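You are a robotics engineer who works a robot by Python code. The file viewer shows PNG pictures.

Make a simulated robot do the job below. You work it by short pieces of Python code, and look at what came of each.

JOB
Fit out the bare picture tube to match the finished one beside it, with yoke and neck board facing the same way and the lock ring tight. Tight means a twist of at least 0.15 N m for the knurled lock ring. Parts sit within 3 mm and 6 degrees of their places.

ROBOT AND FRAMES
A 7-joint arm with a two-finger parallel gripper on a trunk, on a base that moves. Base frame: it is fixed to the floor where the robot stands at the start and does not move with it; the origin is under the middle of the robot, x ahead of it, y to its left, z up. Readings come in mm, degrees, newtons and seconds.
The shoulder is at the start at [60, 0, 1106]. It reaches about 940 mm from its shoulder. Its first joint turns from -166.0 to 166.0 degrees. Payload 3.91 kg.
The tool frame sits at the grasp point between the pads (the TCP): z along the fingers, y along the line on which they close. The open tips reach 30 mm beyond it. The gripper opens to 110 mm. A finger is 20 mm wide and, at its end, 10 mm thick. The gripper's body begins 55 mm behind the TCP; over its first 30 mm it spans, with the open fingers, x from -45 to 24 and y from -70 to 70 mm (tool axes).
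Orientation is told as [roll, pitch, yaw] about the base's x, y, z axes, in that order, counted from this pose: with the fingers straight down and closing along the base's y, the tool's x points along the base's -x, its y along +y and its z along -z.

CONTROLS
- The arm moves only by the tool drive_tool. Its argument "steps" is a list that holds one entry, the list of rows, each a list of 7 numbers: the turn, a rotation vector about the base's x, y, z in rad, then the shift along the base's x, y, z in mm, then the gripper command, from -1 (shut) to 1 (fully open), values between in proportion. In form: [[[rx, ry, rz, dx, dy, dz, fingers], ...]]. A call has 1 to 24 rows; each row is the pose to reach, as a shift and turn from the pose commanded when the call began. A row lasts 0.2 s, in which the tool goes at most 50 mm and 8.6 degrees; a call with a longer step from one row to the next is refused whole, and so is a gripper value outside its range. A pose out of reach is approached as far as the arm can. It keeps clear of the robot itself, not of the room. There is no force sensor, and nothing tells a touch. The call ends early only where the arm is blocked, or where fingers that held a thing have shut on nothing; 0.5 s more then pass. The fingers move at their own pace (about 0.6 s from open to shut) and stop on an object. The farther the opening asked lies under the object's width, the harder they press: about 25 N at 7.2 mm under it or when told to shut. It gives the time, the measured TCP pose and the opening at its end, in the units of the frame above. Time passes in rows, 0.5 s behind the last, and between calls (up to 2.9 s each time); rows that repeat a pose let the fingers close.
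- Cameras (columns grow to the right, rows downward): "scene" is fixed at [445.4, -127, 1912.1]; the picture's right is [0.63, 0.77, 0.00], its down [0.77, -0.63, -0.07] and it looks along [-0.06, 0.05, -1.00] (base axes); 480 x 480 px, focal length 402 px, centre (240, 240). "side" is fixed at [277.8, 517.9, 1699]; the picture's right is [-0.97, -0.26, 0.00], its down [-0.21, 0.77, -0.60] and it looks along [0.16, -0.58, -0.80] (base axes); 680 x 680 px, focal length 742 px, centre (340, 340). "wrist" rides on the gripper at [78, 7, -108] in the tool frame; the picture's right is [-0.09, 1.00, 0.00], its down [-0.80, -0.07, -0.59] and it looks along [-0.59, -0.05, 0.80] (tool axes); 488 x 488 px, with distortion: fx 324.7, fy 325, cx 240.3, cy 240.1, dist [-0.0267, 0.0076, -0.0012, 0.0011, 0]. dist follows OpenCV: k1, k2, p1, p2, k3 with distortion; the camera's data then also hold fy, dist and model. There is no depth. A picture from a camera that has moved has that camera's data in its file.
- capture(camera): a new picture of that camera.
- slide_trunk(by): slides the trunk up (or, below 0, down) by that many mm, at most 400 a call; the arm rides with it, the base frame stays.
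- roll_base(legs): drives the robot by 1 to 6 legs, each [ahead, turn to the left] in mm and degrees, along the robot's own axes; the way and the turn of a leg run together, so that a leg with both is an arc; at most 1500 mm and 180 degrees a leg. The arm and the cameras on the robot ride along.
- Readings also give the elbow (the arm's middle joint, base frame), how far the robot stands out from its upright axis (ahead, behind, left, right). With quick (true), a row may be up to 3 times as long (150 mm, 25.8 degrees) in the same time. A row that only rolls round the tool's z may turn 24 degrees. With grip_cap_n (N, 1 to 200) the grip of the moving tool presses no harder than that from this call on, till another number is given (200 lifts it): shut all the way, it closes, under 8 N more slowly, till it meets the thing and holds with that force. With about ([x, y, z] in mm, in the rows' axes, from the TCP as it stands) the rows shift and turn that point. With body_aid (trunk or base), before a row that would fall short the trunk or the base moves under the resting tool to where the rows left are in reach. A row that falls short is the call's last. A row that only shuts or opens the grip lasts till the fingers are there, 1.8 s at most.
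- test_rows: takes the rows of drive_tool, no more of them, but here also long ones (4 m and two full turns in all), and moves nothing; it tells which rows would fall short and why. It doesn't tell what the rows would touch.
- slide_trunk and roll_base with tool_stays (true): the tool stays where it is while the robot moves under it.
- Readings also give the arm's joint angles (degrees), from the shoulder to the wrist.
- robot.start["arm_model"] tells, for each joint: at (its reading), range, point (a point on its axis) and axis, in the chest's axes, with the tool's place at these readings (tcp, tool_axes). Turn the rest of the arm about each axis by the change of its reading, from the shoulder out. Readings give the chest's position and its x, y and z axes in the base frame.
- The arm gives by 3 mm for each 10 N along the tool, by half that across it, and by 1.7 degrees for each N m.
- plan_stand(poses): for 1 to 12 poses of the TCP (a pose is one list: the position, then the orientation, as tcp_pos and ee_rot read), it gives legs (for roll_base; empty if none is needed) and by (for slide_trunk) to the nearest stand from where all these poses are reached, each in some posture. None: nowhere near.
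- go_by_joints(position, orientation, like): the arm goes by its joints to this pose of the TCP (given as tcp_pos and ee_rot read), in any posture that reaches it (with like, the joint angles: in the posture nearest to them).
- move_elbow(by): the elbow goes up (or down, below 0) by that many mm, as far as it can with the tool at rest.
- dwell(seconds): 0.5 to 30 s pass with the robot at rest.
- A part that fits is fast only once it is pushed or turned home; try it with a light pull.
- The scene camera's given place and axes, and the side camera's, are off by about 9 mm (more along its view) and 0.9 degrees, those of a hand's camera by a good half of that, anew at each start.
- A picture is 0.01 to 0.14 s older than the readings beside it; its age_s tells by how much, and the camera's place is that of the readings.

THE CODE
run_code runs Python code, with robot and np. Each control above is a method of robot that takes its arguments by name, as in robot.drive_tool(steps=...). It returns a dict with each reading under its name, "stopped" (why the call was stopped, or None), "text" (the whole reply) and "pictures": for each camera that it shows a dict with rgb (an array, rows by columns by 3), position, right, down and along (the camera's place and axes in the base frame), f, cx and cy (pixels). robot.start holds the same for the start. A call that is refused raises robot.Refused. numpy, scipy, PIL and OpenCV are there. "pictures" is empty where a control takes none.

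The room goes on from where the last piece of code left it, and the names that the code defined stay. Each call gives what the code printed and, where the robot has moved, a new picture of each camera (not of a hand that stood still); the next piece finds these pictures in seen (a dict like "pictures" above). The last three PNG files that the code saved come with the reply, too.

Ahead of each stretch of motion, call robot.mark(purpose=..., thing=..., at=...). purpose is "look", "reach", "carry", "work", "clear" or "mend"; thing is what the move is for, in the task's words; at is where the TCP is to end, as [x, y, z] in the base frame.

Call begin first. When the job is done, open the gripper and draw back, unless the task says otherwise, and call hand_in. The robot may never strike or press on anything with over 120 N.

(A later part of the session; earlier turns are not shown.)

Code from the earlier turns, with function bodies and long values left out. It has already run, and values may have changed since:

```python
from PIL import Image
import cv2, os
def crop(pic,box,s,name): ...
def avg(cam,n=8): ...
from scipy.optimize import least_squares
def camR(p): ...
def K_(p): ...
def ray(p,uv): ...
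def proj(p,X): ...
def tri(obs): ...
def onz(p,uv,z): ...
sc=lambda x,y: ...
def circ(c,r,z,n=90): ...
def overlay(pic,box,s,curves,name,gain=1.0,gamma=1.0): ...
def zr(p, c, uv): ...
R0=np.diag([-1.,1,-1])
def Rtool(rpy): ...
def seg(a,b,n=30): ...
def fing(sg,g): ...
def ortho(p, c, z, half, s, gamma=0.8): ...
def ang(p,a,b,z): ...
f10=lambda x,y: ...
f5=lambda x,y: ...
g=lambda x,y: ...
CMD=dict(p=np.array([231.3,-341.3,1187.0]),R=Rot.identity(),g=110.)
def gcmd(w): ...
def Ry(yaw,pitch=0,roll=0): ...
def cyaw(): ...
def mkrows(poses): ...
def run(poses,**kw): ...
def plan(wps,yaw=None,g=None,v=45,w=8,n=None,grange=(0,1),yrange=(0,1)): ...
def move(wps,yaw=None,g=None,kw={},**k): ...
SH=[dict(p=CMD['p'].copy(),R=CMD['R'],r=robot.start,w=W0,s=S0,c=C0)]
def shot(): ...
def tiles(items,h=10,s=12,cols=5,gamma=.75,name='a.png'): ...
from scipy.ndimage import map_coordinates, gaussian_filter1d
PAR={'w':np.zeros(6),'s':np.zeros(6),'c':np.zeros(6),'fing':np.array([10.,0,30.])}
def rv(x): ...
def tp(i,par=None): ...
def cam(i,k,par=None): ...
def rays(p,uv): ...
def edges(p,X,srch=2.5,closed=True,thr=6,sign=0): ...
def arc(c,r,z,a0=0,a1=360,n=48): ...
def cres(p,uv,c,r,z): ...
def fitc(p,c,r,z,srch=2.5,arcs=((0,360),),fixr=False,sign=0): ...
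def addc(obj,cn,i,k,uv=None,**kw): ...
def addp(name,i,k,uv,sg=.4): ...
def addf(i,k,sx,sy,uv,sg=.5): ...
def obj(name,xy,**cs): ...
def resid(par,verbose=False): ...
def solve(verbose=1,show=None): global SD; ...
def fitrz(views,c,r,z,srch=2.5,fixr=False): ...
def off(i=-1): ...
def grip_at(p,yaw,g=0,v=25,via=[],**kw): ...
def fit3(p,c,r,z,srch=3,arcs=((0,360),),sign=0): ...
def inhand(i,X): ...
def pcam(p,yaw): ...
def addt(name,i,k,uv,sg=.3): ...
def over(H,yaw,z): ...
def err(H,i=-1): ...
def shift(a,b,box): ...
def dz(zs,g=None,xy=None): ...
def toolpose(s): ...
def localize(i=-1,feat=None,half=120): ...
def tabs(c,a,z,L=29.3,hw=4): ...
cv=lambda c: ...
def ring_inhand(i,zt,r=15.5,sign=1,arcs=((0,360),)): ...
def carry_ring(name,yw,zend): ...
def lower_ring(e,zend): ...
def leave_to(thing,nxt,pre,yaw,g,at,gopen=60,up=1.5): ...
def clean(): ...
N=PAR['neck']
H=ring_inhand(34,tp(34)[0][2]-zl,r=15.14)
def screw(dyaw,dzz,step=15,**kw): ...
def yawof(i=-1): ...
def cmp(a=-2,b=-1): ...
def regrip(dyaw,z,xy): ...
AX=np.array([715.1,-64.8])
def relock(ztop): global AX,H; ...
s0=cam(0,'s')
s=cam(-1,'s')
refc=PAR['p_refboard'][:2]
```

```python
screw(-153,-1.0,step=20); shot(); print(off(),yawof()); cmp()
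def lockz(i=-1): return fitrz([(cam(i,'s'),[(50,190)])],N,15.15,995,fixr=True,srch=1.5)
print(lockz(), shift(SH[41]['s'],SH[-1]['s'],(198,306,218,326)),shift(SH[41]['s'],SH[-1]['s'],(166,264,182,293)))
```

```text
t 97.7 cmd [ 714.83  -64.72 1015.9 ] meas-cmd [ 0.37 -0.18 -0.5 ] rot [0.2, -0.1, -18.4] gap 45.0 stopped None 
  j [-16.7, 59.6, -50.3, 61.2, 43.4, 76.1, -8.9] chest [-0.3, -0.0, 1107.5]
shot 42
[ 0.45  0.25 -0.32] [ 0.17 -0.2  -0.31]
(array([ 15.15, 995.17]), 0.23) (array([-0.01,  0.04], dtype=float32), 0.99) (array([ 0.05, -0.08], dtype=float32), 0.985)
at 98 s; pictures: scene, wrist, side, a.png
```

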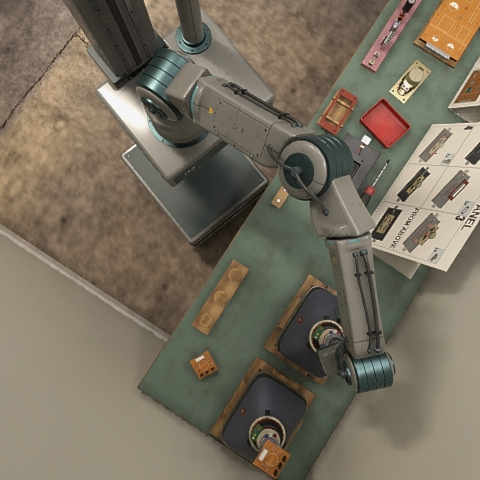

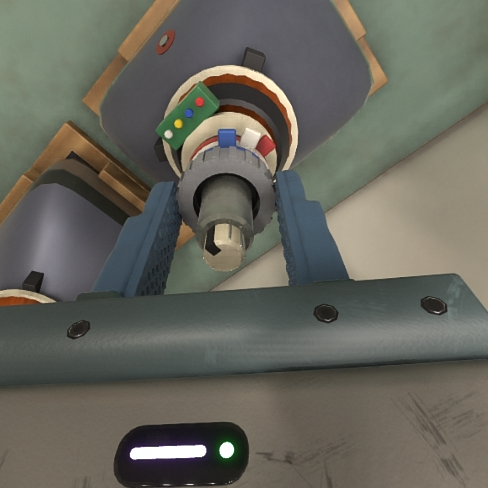

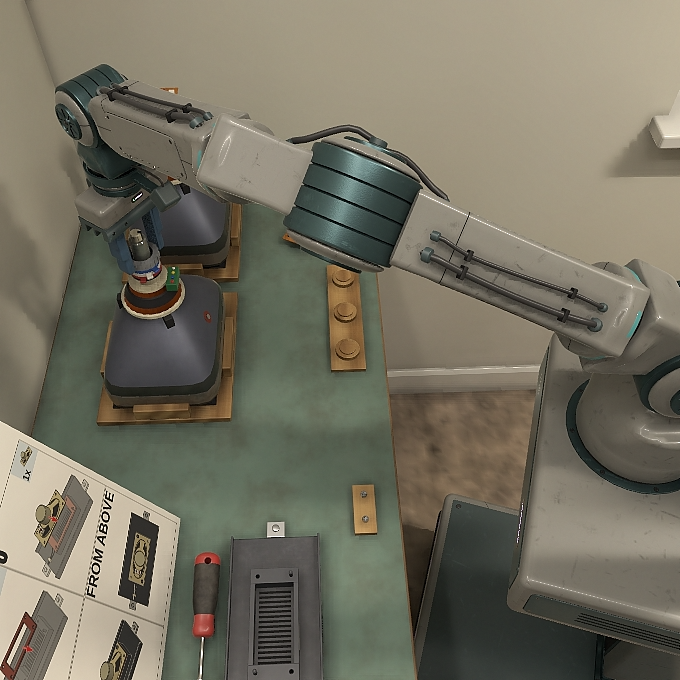

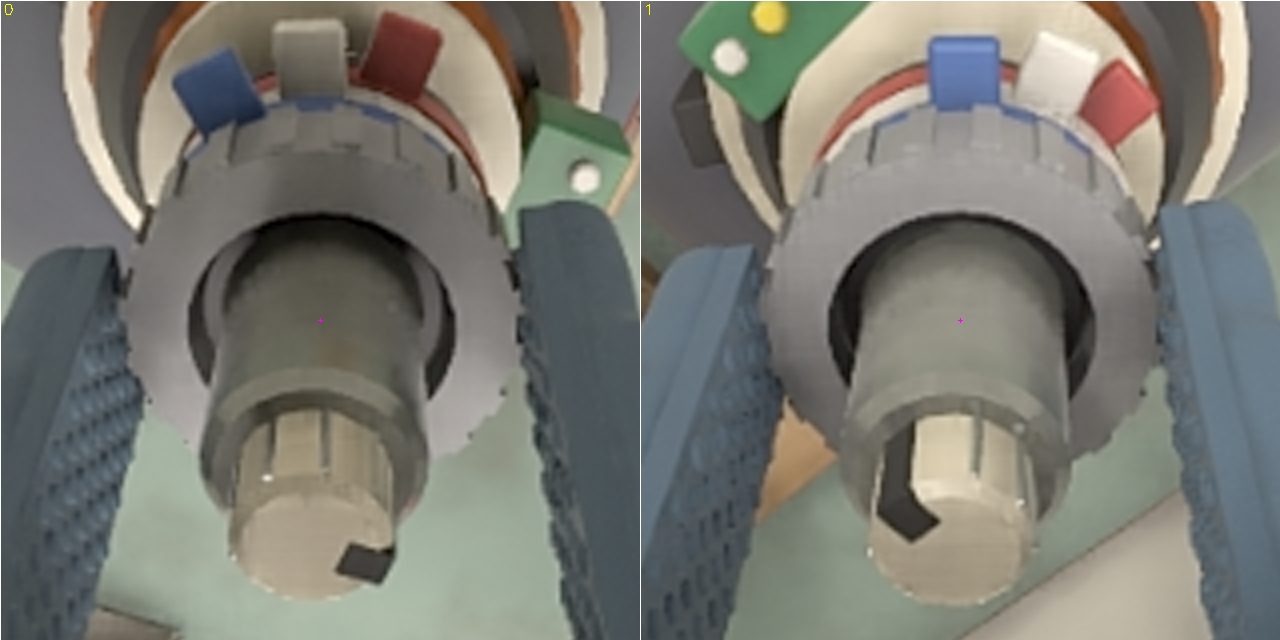

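```python
screw(-81,-.5,step=14); shot(); print(off(),yawof()); cmp()
print(lockz(), shift(SH[41]['s'],SH[-1]['s'],(198,306,218,326)),shift(SH[41]['s'],SH[-1]['s'],(166,264,182,293)))
```

```text
t 99.3 cmd [ 714.81  -64.73 1015.4 ] meas-cmd [ 0.09 -0.27 -0.4 ] rot [0.1, 0.0, -99.1] gap 45.0 stopped None 
  j [-20.1, 63.9, -61.1, 61.1, 53.0, 80.2, 68.1] chest [-0.7, -0.4, 1107.3]
shot 43
[-0.47  0.43 -0.22] [-0.08 -0.14 -0.08]
(array([ 15.15, 994.76]), 0.18) (array([-0.03,  0.06], dtype=float32), 0.964) (array([0.02, 0.  ], dtype=float32), 0.971)
at 99 s; pictures: scene, wrist, side, a.png
```

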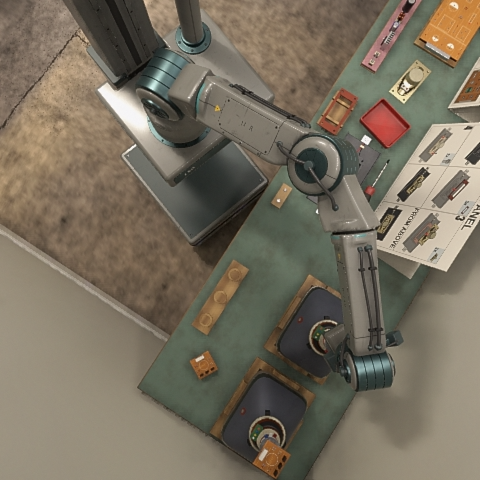

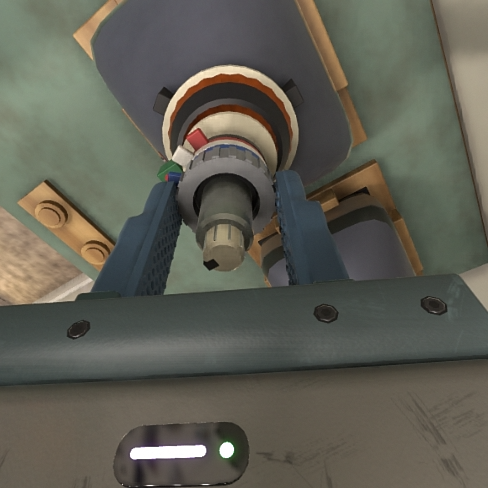

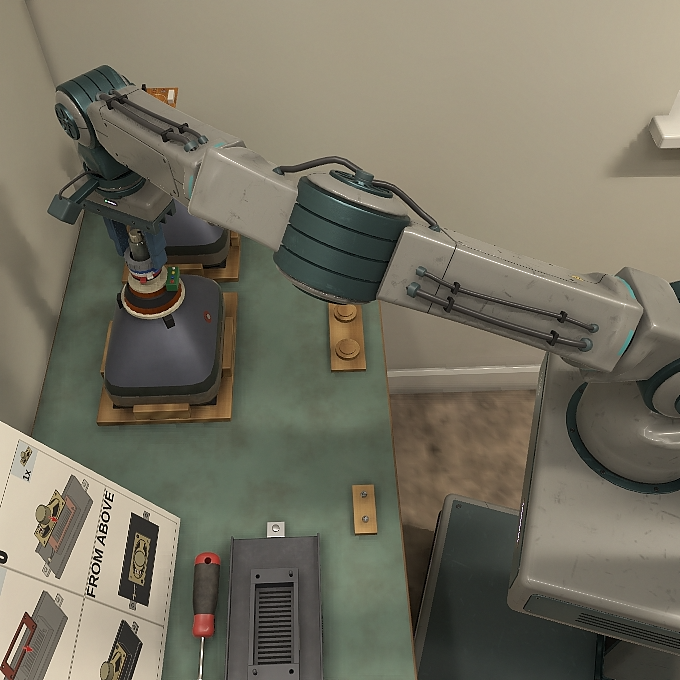

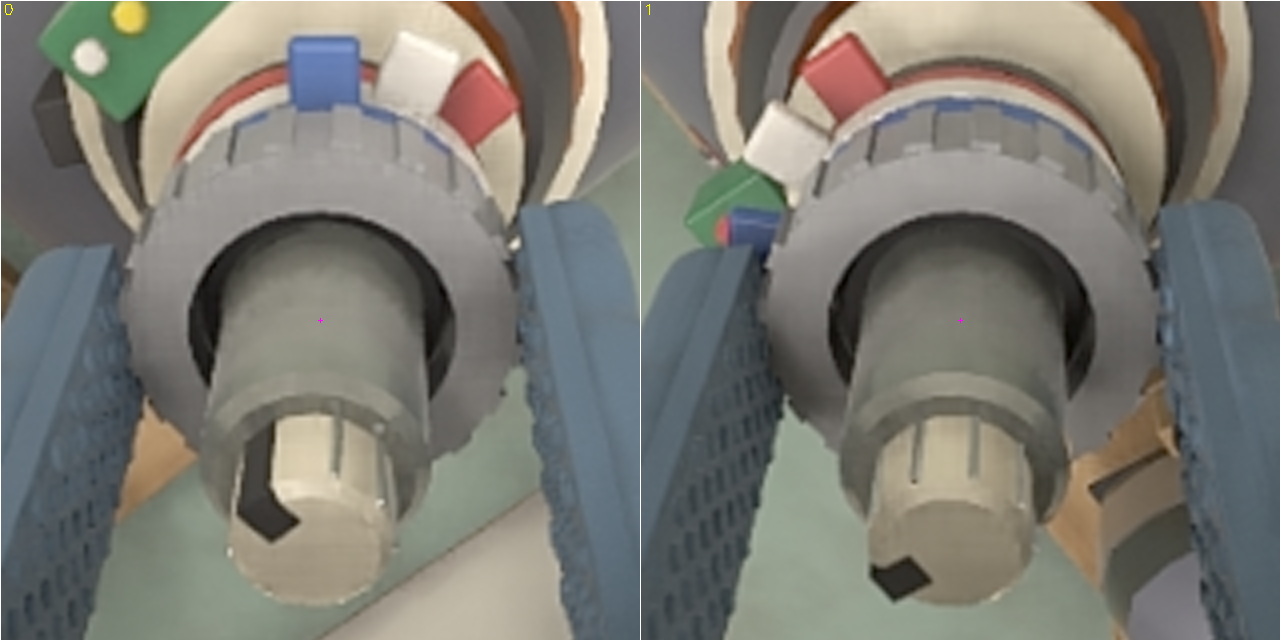

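```python
screw(-45,-.3,step=12); shot(); print(off(),yawof()); cmp()
print(lockz(), shift(SH[41]['s'],SH[-1]['s'],(198,306,218,326)),shift(SH[41]['s'],SH[-1]['s'],(166,264,182,293)))
```

```text
t 100.4 cmd [ 714.8   -64.72 1015.1 ] meas-cmd [-0.1  -0.08 -0.2 ] rot [0.2, -0.1, -144.0] gap 45.0 stopped None 
  j [-21.7, 67.0, -67.9, 61.2, 59.1, 83.2, 111.0] chest [-0.7, -0.2, 1107.0]
shot 44
[-0.99  0.86 -0.84] [-0.15 -0.07  0.03]
(array([ 15.15, 994.08]), 0.22) (array([-0.03,  0.03], dtype=float32), 0.952) (array([ 0.03, -0.04], dtype=float32), 0.974)
at 100 s; pictures: scene, wrist, side, a.png
```

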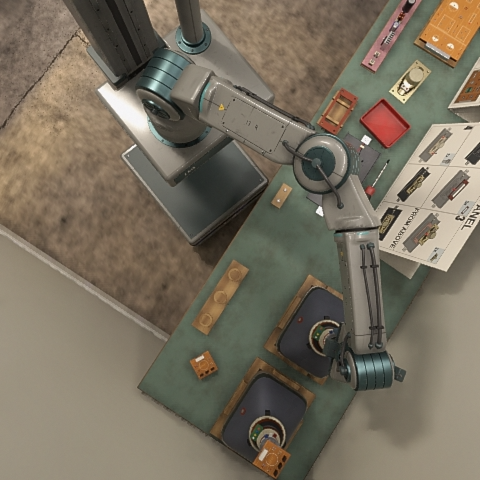

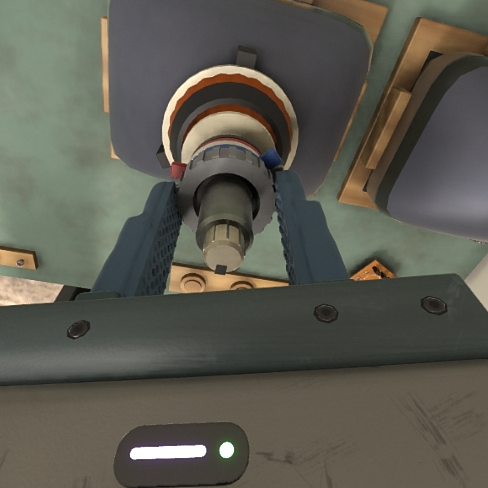

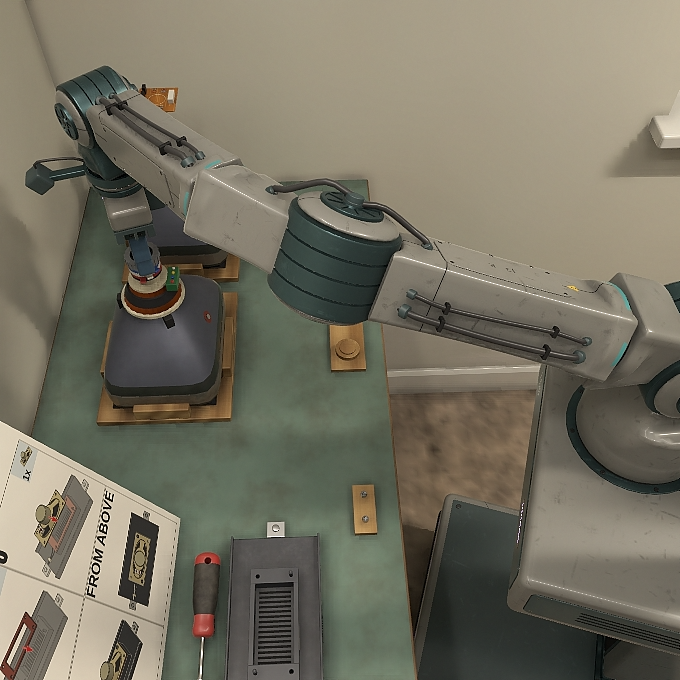

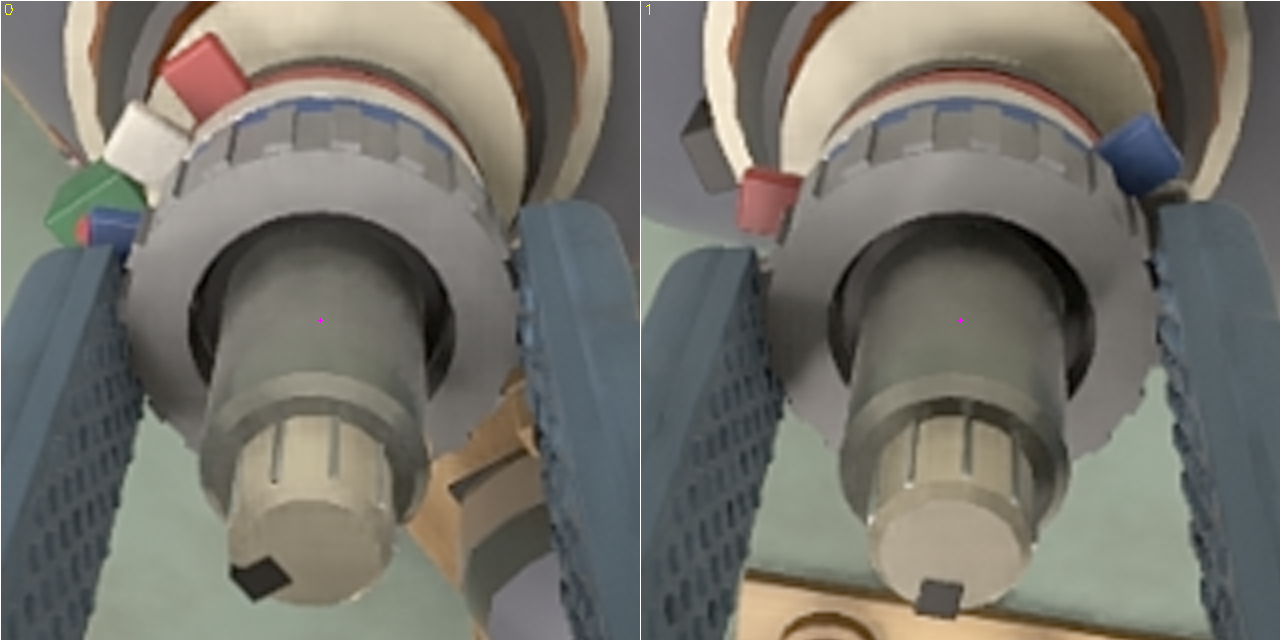

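```python
screw(-45,-.3,step=12); shot(); print(off(),yawof()); cmp()
print(lockz(), shift(SH[41]['s'],SH[-1]['s'],(198,306,218,326)),shift(SH[41]['s'],SH[-1]['s'],(166,264,182,293)))
```

```text
t 101.6 cmd [ 714.8   -64.71 1014.8 ] meas-cmd [-0.4   0.31  0.9 ] rot [0.2, 0.0, 171.0] gap 45.0 stopped None 
  j [-22.7, 69.5, -72.7, 61.1, 63.6, 85.6, 154.7] chest [-0.7, -0.3, 1107.6]
shot 45
[-0.84  1.73  0.56] [-0.25  0.01  0.04]
(array([ 15.15, 994.4 ]), 0.12) (array([-0.03,  0.03], dtype=float32), 0.939) (array([0.03, 0.03], dtype=float32), 0.985)
at 102 s; pictures: scene, wrist, side, a.png
```

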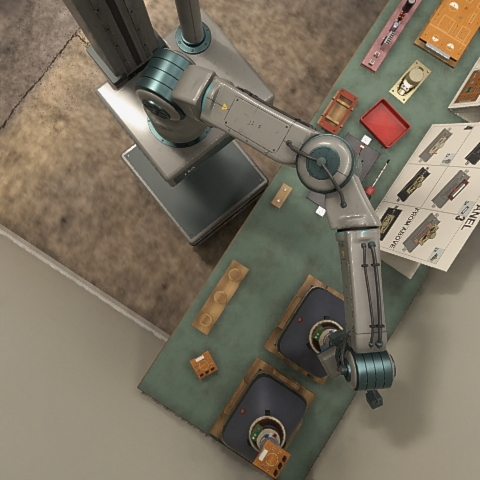

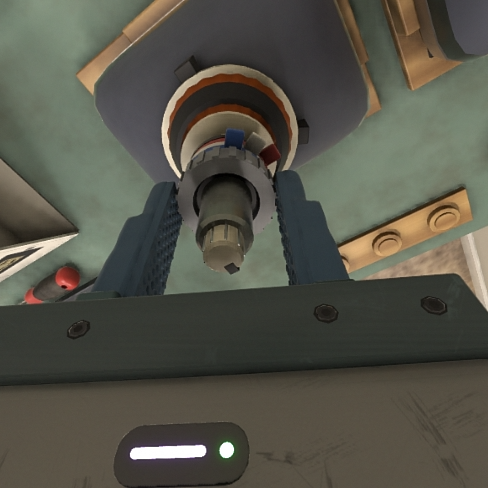

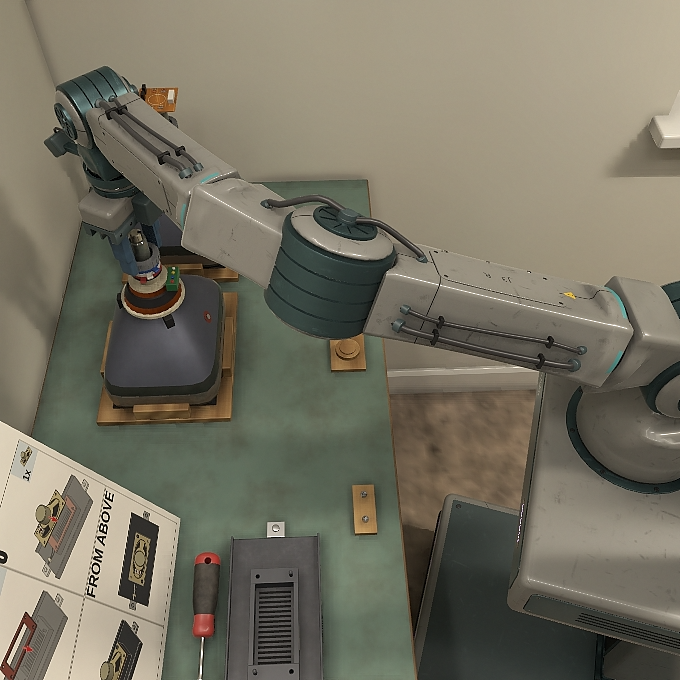

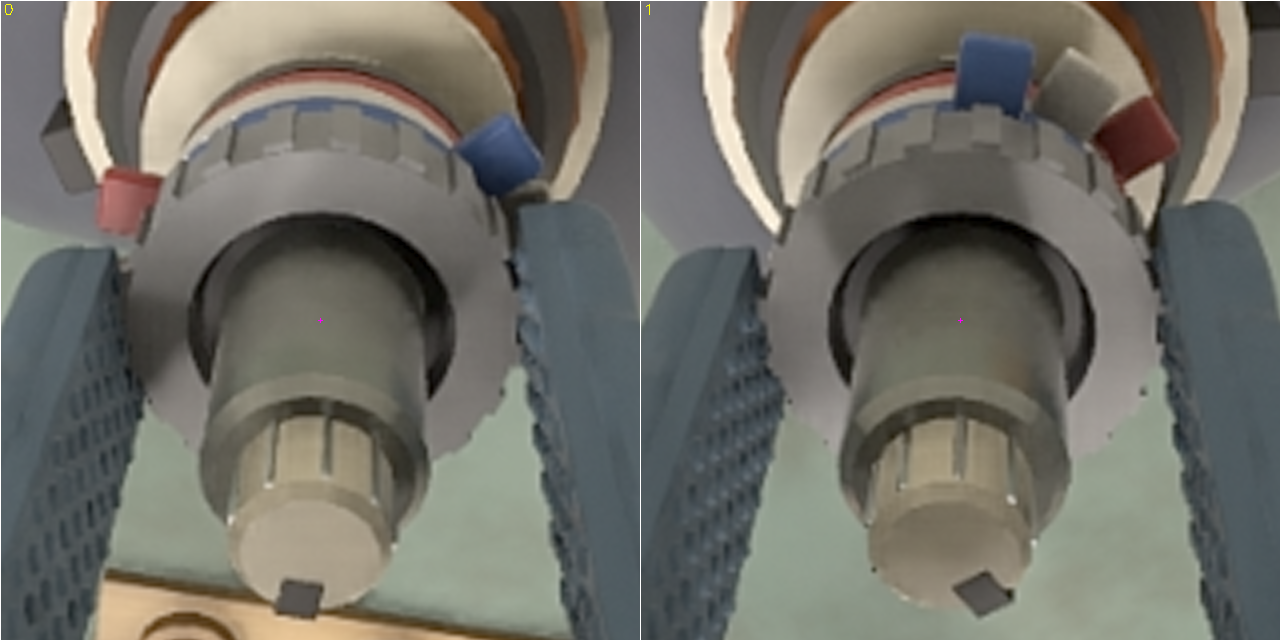

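```python
regrip(297,1015.6,[714.8,-64.9]); shot(); print(off(),yawof()); relock(992.9)
screw(-81,-.7,step=14); shot(); print(off(),yawof()); cmp()
print(lockz(), shift(SH[41]['s'],SH[-1]['s'],(198,306,218,326)),shift(SH[41]['s'],SH[-1]['s'],(166,264,182,293)))
```

```text
t 106.1 cmd [ 714.8  -64.9 1015.6] meas-cmd [ 0.   0.4 -0.1] rot [0.1, -0.2, 107.9] gap 44.7 stopped None 
  j [-7.4, 53.6, -27.2, 60.8, 23.1, 70.6, -125.7] chest [-0.4, -0.2, 1107.0]
shot 46
[ 0.13  1.28 -0.32] [0.1  0.12 0.02]
H [-0.47  0.   22.38] 0.1769494713925273
AX [714.65 -64.45]
t 107.9 cmd [ 714.23  -64.66 1014.9 ] meas-cmd [0.57 0.06 0.3 ] rot [0.1, -0.1, 26.9] gap 44.6 stopped None 
  j [-14.2, 57.4, -43.3, 61.1, 37.1, 73.9, -51.5] chest [-0.4, -0.2, 1107.4]
shot 47
[0.52 0.34 0.2 ] [ 0.15 -0.1  -0.11]
(array([ 15.15, 993.78]), 0.09) (array([-0.  ,  0.01], dtype=float32), 0.997) (array([ 0.04, -0.06], dtype=float32), 0.994)
at 108 s; pictures: scene, wrist, side, a.png
```

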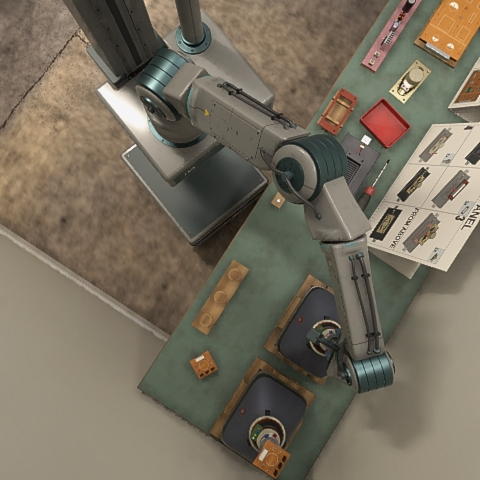

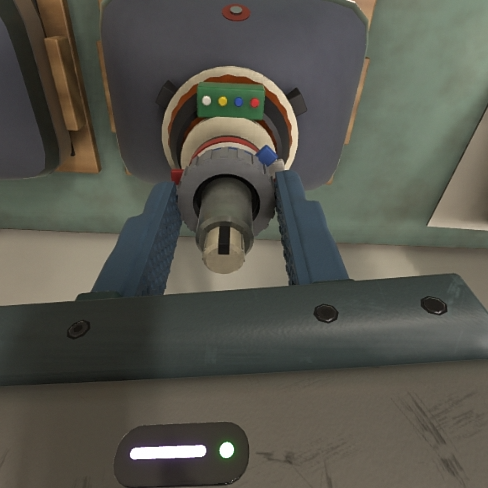

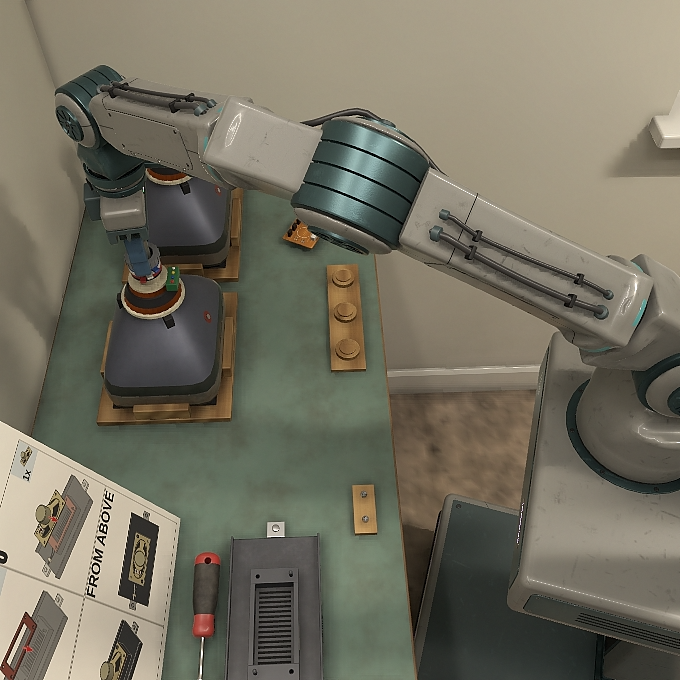

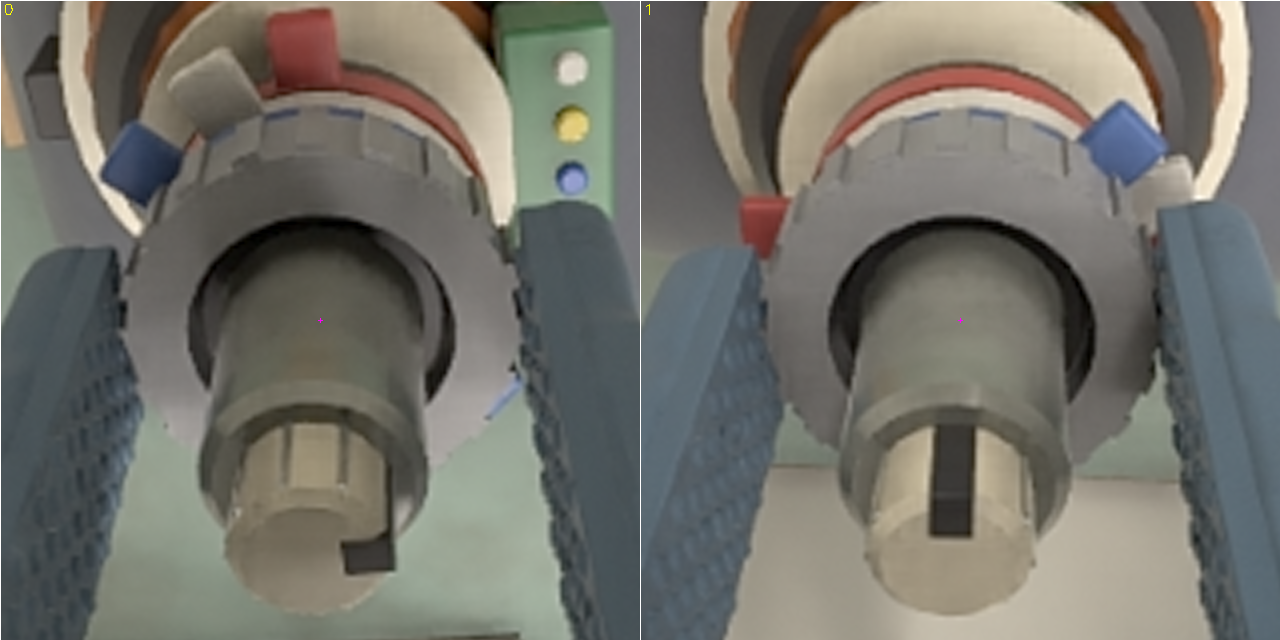

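```python
def step(a,z,**k):
    screw(a,z,**k); shot(); print(off(),yawof()); cmp()
    print(lockz(), shift(SH[41]['s'],SH[-1]['s'],(198,306,218,326)),shift(SH[41]['s'],SH[-1]['s'],(166,264,182,293)))
step(-45,-.2,step=12)
```

```text
t 109.0 cmd [ 714.2  -64.3 1014.7] meas-cmd [ 0.7 -0.3  0.2] rot [0.0, 0.0, -17.7] gap 44.7 stopped None 
  j [-16.4, 59.4, -49.1, 61.0, 42.2, 75.7, -8.8] chest [-0.5, -0.4, 1107.4]
shot 48
[ 0.49 -0.28 -0.38] [ 0.04 -0.05  0.1 ]
(array([ 15.15, 993.85]), 0.11) (array([-0.02,  0.01], dtype=float32), 0.993) (array([ 0.03, -0.07], dtype=float32), 0.986)
at 109 s; pictures: scene, wrist, side, a.png
```

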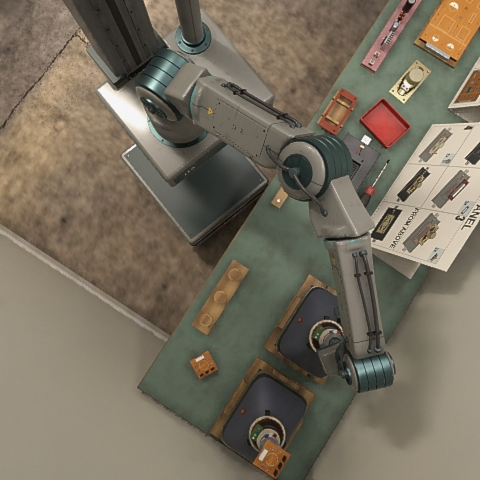

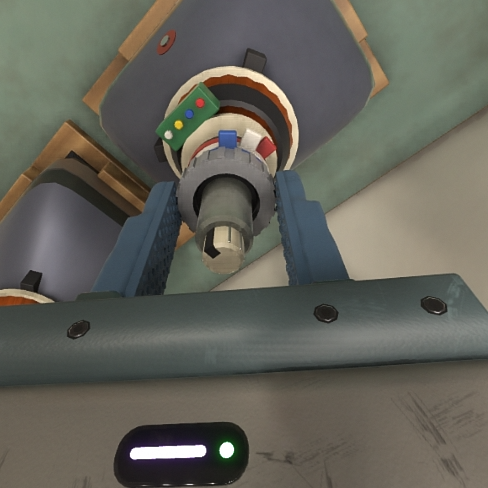

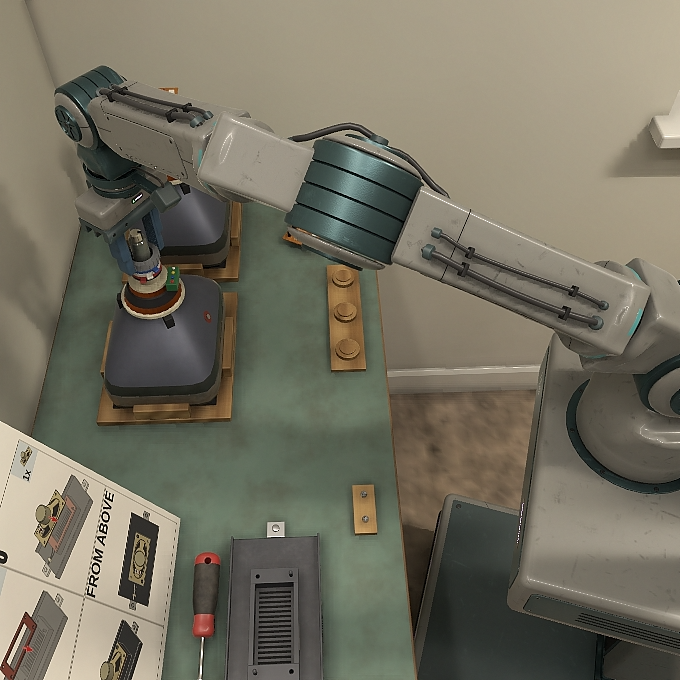

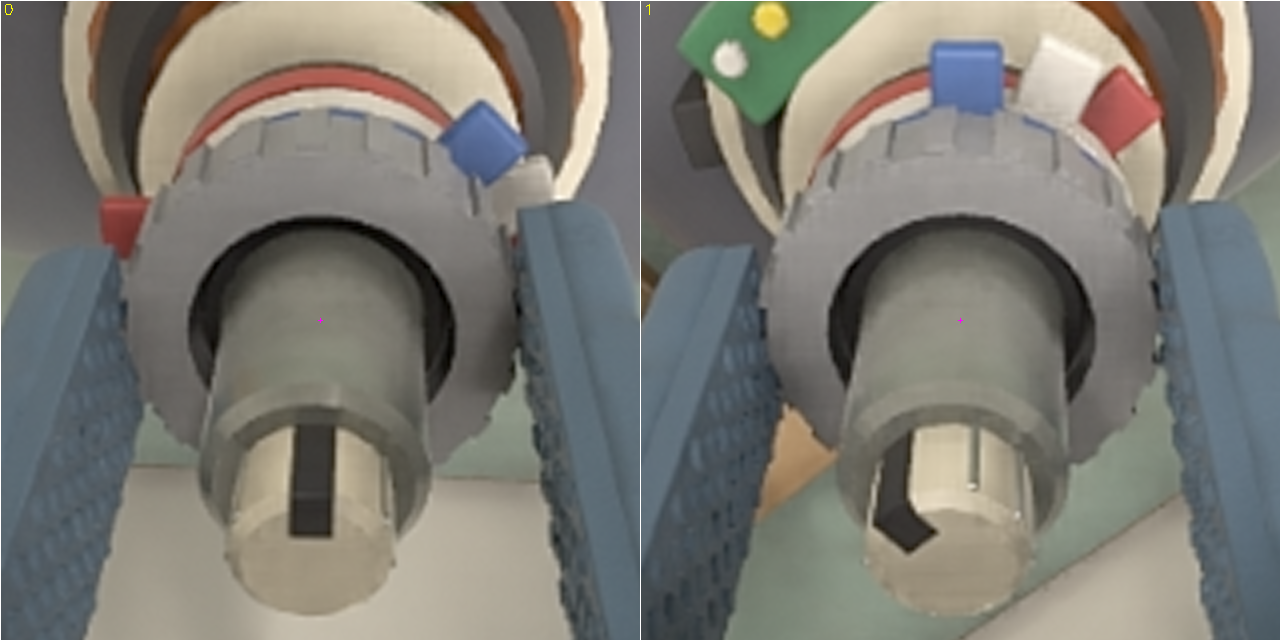

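```python
def relrot(i,j):
    # relative hand pose from the fixed background, seen by the hand camera
    a,b=cam(i,'w'),cam(j,'w'); out=[]
    for X in [PAR['b1'],PAR['b3'],PAR['p_anode'],PAR['ew'],PAR['er'],onz(a,(384,83),769),onz(a,(350,18),780),onz(a,(255,58),900),onz(a,(32,280),900),PAR['key']]:
        ua,ub=proj(a,X)[0],proj(b,X)[0]
        if min(*ua,*ub)<14: continue
        A_=ortho(a,X,X[2],np.linalg.norm(X-a['position'])/32,1200/np.linalg.norm(X-a['position'])).mean(2).astype(np.float32)
        B_=ortho(b,X,X[2],np.linalg.norm(X-a['position'])/32,1200/np.linalg.norm(X-a['position'])).mean(2).astype(np.float32)
        try: cc,M=cv2.findTransformECC(A_,B_,np.eye(2,3,dtype=np.float32),cv2.MOTION_TRANSLATION,(3,100,1e-6),None,3)
        except Exception: continue
        s_=1200/np.linalg.norm(X-a['position'])
        if cc>.9: out.append((X,proj(b,X+[-M[1,2]/s_,-M[0,2]/s_,0])[0]))
    k='shot%d'%(j%len(SH))
    def f(d):
        par=dict(PAR); par[k]=d; q=cam(j,'w',par)
        return np.r_[np.concatenate([proj(q,X)[0]-uv for X,uv in out])/.1,d/np.array([1,1,1,.2,.2,1])]
    s=least_squares(f,np.zeros(6)); 
    return yawof(j)[2]+s.x[5]-yawof(i)[2],len(out),np.std(s.fun)*.1
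print(relrot(42,48)); print(relrot(39,41),relrot(36,41),relrot(38,40),relrot(40,45),relrot(37,47))
print([ (i,SH[i]['r']['joint angles']) for i in (42,48)])
def knurl(i,ztop=992.4):
    p=cam(i,'w'); t,R=tp(i); c=t+R@H; yw=SH[i]['r']['ee_rot'][2]
    th=np.arange(-70,70,.25); rows=[]
    for r_,dz_ in [(r_,0) for r_ in np.arange(20.5,23,.125)]+[(23,d) for d in np.arange(0,11,.25)]:
        a=np.radians(yw+180+th); uv=proj(p,np.c_[c[0]+r_*np.cos(a),c[1]+r_*np.sin(a),np.full(len(a),c[2]-dz_)])
        rows.append(map_coordinates(p['rgb'].mean(2),[uv[:,1]-.5,uv[:,0]-.5],order=1))
    I=np.array(rows); return np.clip((I-I.mean())/I.std()*45+128,0,255).astype(np.uint8)
Image.fromarray(np.vstack([knurl(i) for i in (46,47,48)])).resize((1120,384)).save('a.png')
```

```text
(np.float64(0.4500345712396432), 9, np.float64(0.07480158954491105))
(np.float64(0.2498769389199172), 6, np.float64(0.1720233787858037)) (np.float64(0.07646400000012102), 5, np.float64(0.23949025925285336)) (np.float64(-0.33545516601308367), 8, np.float64(0.9944878372902188)) (np.float64(-0.21802390545504272), 7, np.float64(0.7562468014096703)) (np.float64(-1.1511215450451981), 4, np.float64(0.2262354054423777))
[(42, [-16.7, 59.6, -50.3, 61.2, 43.4, 76.1, -8.9]), (48, [-16.4, 59.4, -49.1, 61.0, 42.2, 75.7, -8.8])]
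at 109 s; pictures: a.png
```

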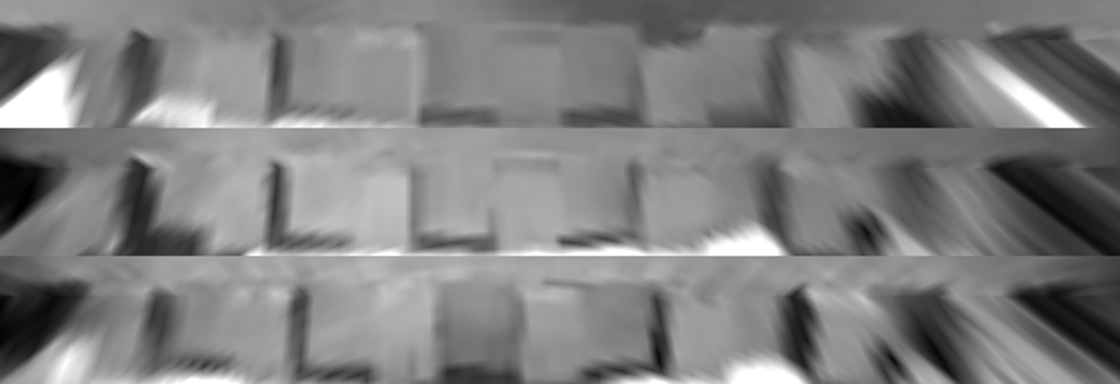

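```python
y0=cyaw(); ps=[(np.r_[AX-(Ry(y0+a).as_matrix()@R0@H)[:2],CMD['p'][2]],Ry(y0+a),0) for a in (0,-3,-6,-9,-12)]
run(ps,grip_cap_n=18); CMD['yaw']=y0-12; shot(); print(off(),yawof()); cmp()
print(lockz(), shift(SH[41]['s'],SH[-1]['s'],(198,306,218,326)),shift(SH[41]['s'],SH[-1]['s'],(166,264,182,293)))
Image.fromarray(np.vstack([knurl(i) for i in (47,48,49)])).resize((1120,384)).save('b.png')
```

```text
t 110.3 cmd [ 714.24  -64.21 1014.7 ] meas-cmd [-1.14  0.31  0.2 ] rot [-0.2, -0.1, -29.3] gap 44.3 stopped None 
  j [-17.6, 60.2, -52.1, 61.5, 44.6, 76.5, 1.6] chest [-0.1, 0.5, 1105.4]
shot 49
[-1.37  0.23 -0.35] [-0.17 -0.05  0.5 ]
(array([ 15.15, 993.87]), 0.12) (array([0.01, 0.03], dtype=float32), 0.984) (array([ 0.03, -0.06], dtype=float32), 0.987)
at 110 s; pictures: scene, wrist, side, a.png, b.png
```

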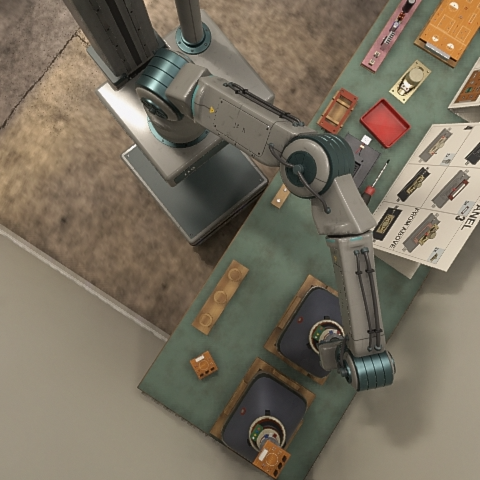

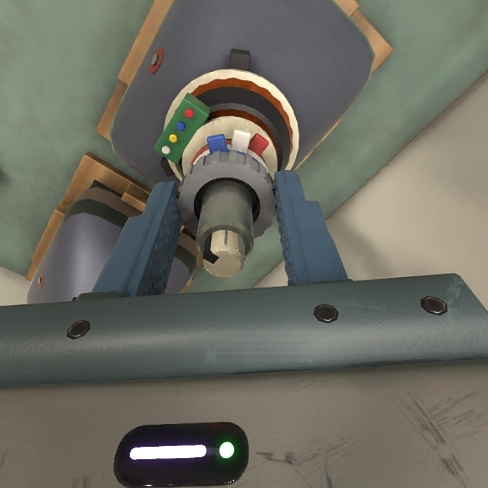

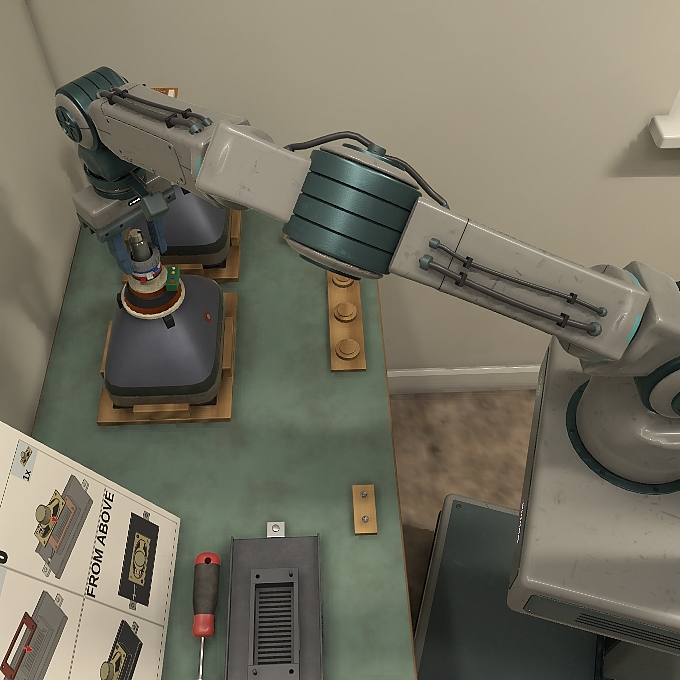

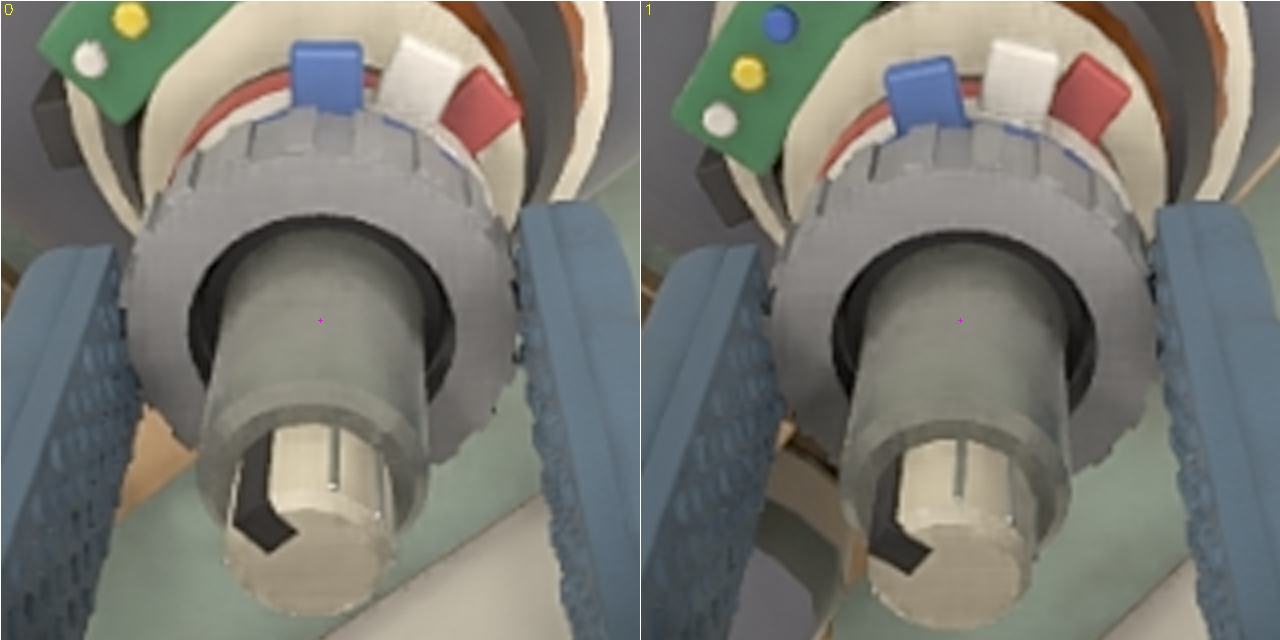

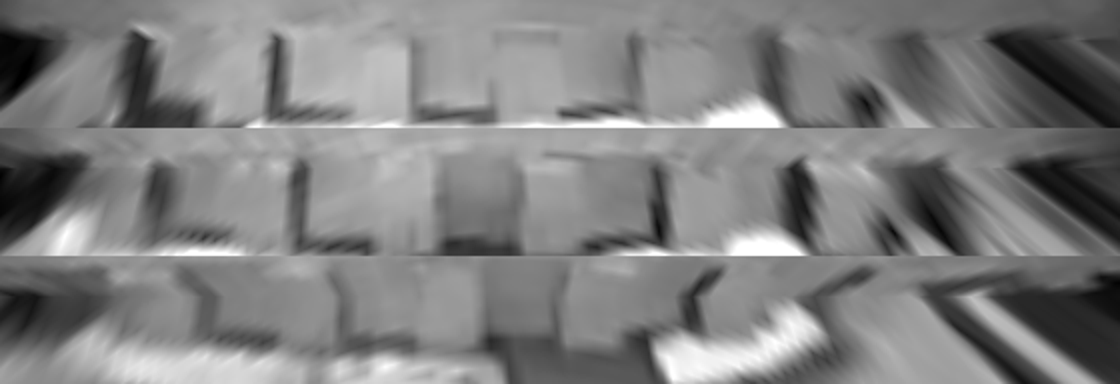

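```python
robot.mark(purpose='clear',thing='lock ring',at=[*CMD['p'][:2].tolist(),1075])
run(dz([CMD['p'][2]],g=64),grip_cap_n=200); shot(); print(yawof(),relrot(49,50),lockz())
B=PAR['p_board']; print(B)
tiles([(SH[i][k],proj(cam(i,k),B)[0]) for i,k in [(25,'w'),(26,'w'),(0,'s'),(0,'w')]],h=36,s=8,cols=2)
print([proj(cam(i,k),B)[0] for i,k in [(25,'w'),(26,'w'),(0,'s'),(0,'w')]])
```

```text
t 110.9 cmd [ 714.24  -64.21 1014.7 ] meas-cmd [-0.94  0.61  0.1 ] rot [-0.1, -0.2, -29.9] gap 63.9 stopped None 
  j [-17.7, 60.2, -52.2, 61.5, 44.6, 76.6, 2.2] chest [0.1, 0.5, 1105.4]
shot 50
[-0.19 -0.14  0.09] (np.float64(-0.574228203865099), 9, np.float64(0.28405378580714263)) (array([ 15.15, 993.85]), 0.12)
[ 591.17 -368.48  775.76]
[array([ 26.92, 229.44]), array([ 22.23, 236.61]), array([304.58, 232.5 ]), array([240.84, 259.96])]
at 111 s; pictures: scene, wrist, side, a.png
```

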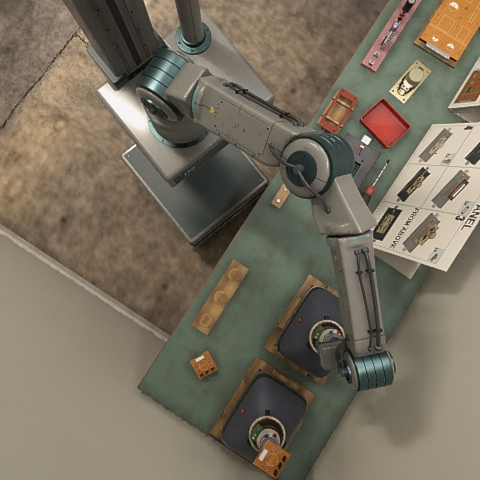

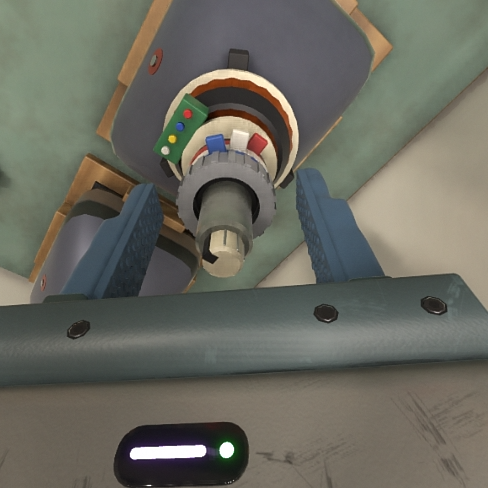

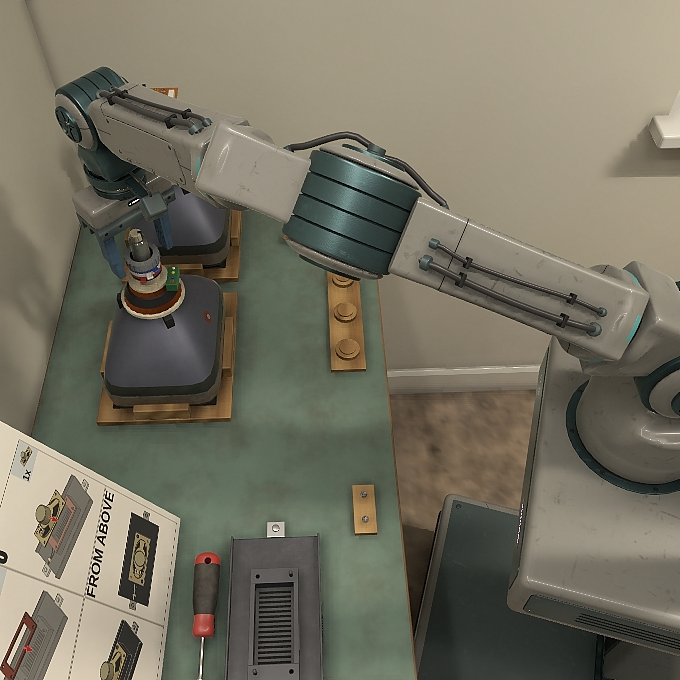

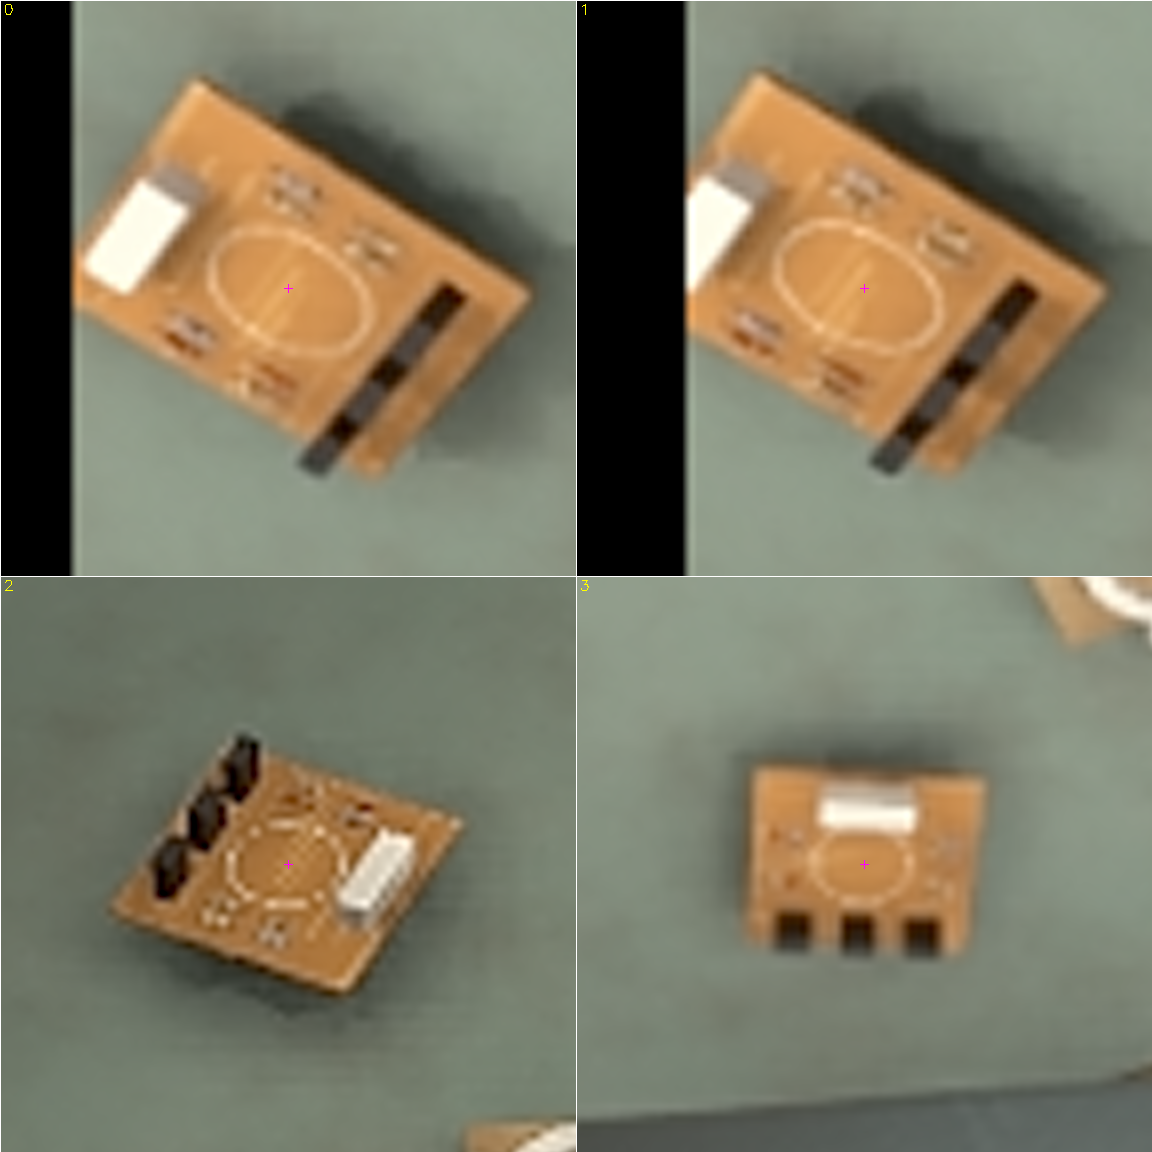

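```python
s0=cam(0,'s'); o=np.array([304.58,232.5]); q=lambda x,y:o+(np.array([x,y])-[288,864])/8
print(ang(s0,q(345,994),q(108,909),776),ang(s0,q(467,820),q(345,994),776),PAR['p_refboard'])
o=np.array([26.92,229.44]); q=lambda x,y:o+(np.array([x,y])-[288,288])/8
print(ang(cam(25,'w'),q(196,75),q(533,292),776))
robot.mark(purpose='reach',thing='neck board',at=[*B[:2].tolist(),800])
pre=np.r_[B[:2],845]; a=np.r_[CMD['p'][:2],1070]; d=pre-a; d[2]=0; u=d/np.linalg.norm(d)
move([a,a+u*40+[0,0,18],a+d*.75+[-6,0,-50],pre+[0,0,65]-u*4,pre],yaw=-7.5,g=80,yrange=(.07,.85)); shot(); print(off())
overlay(cam(-1,'w'),(150,90,310,230),7,[circ(B,12,776)],'a.png',gamma=.8)
```

```text
(np.float64(-10.5), np.float64(58.5)) (np.float64(79.7), np.float64(59.4)) [ 799.54 -325.51 1038.11]
(np.float64(-9.9), np.float64(58.0))
t 114.4 cmd [ 591.17 -368.48  845.  ] meas-cmd [-0.17 -0.12 -1.9 ] rot [0.1, -0.1, -7.6] gap 80.1 stopped None 
  j [13.7, 70.2, -41.9, 67.7, 47.4, 58.7, -52.5] chest [0.1, 0.1, 1106.7]
shot 51
[ 0.31  0.09 -1.7 ]
at 114 s; pictures: scene, wrist, side, a.png
```

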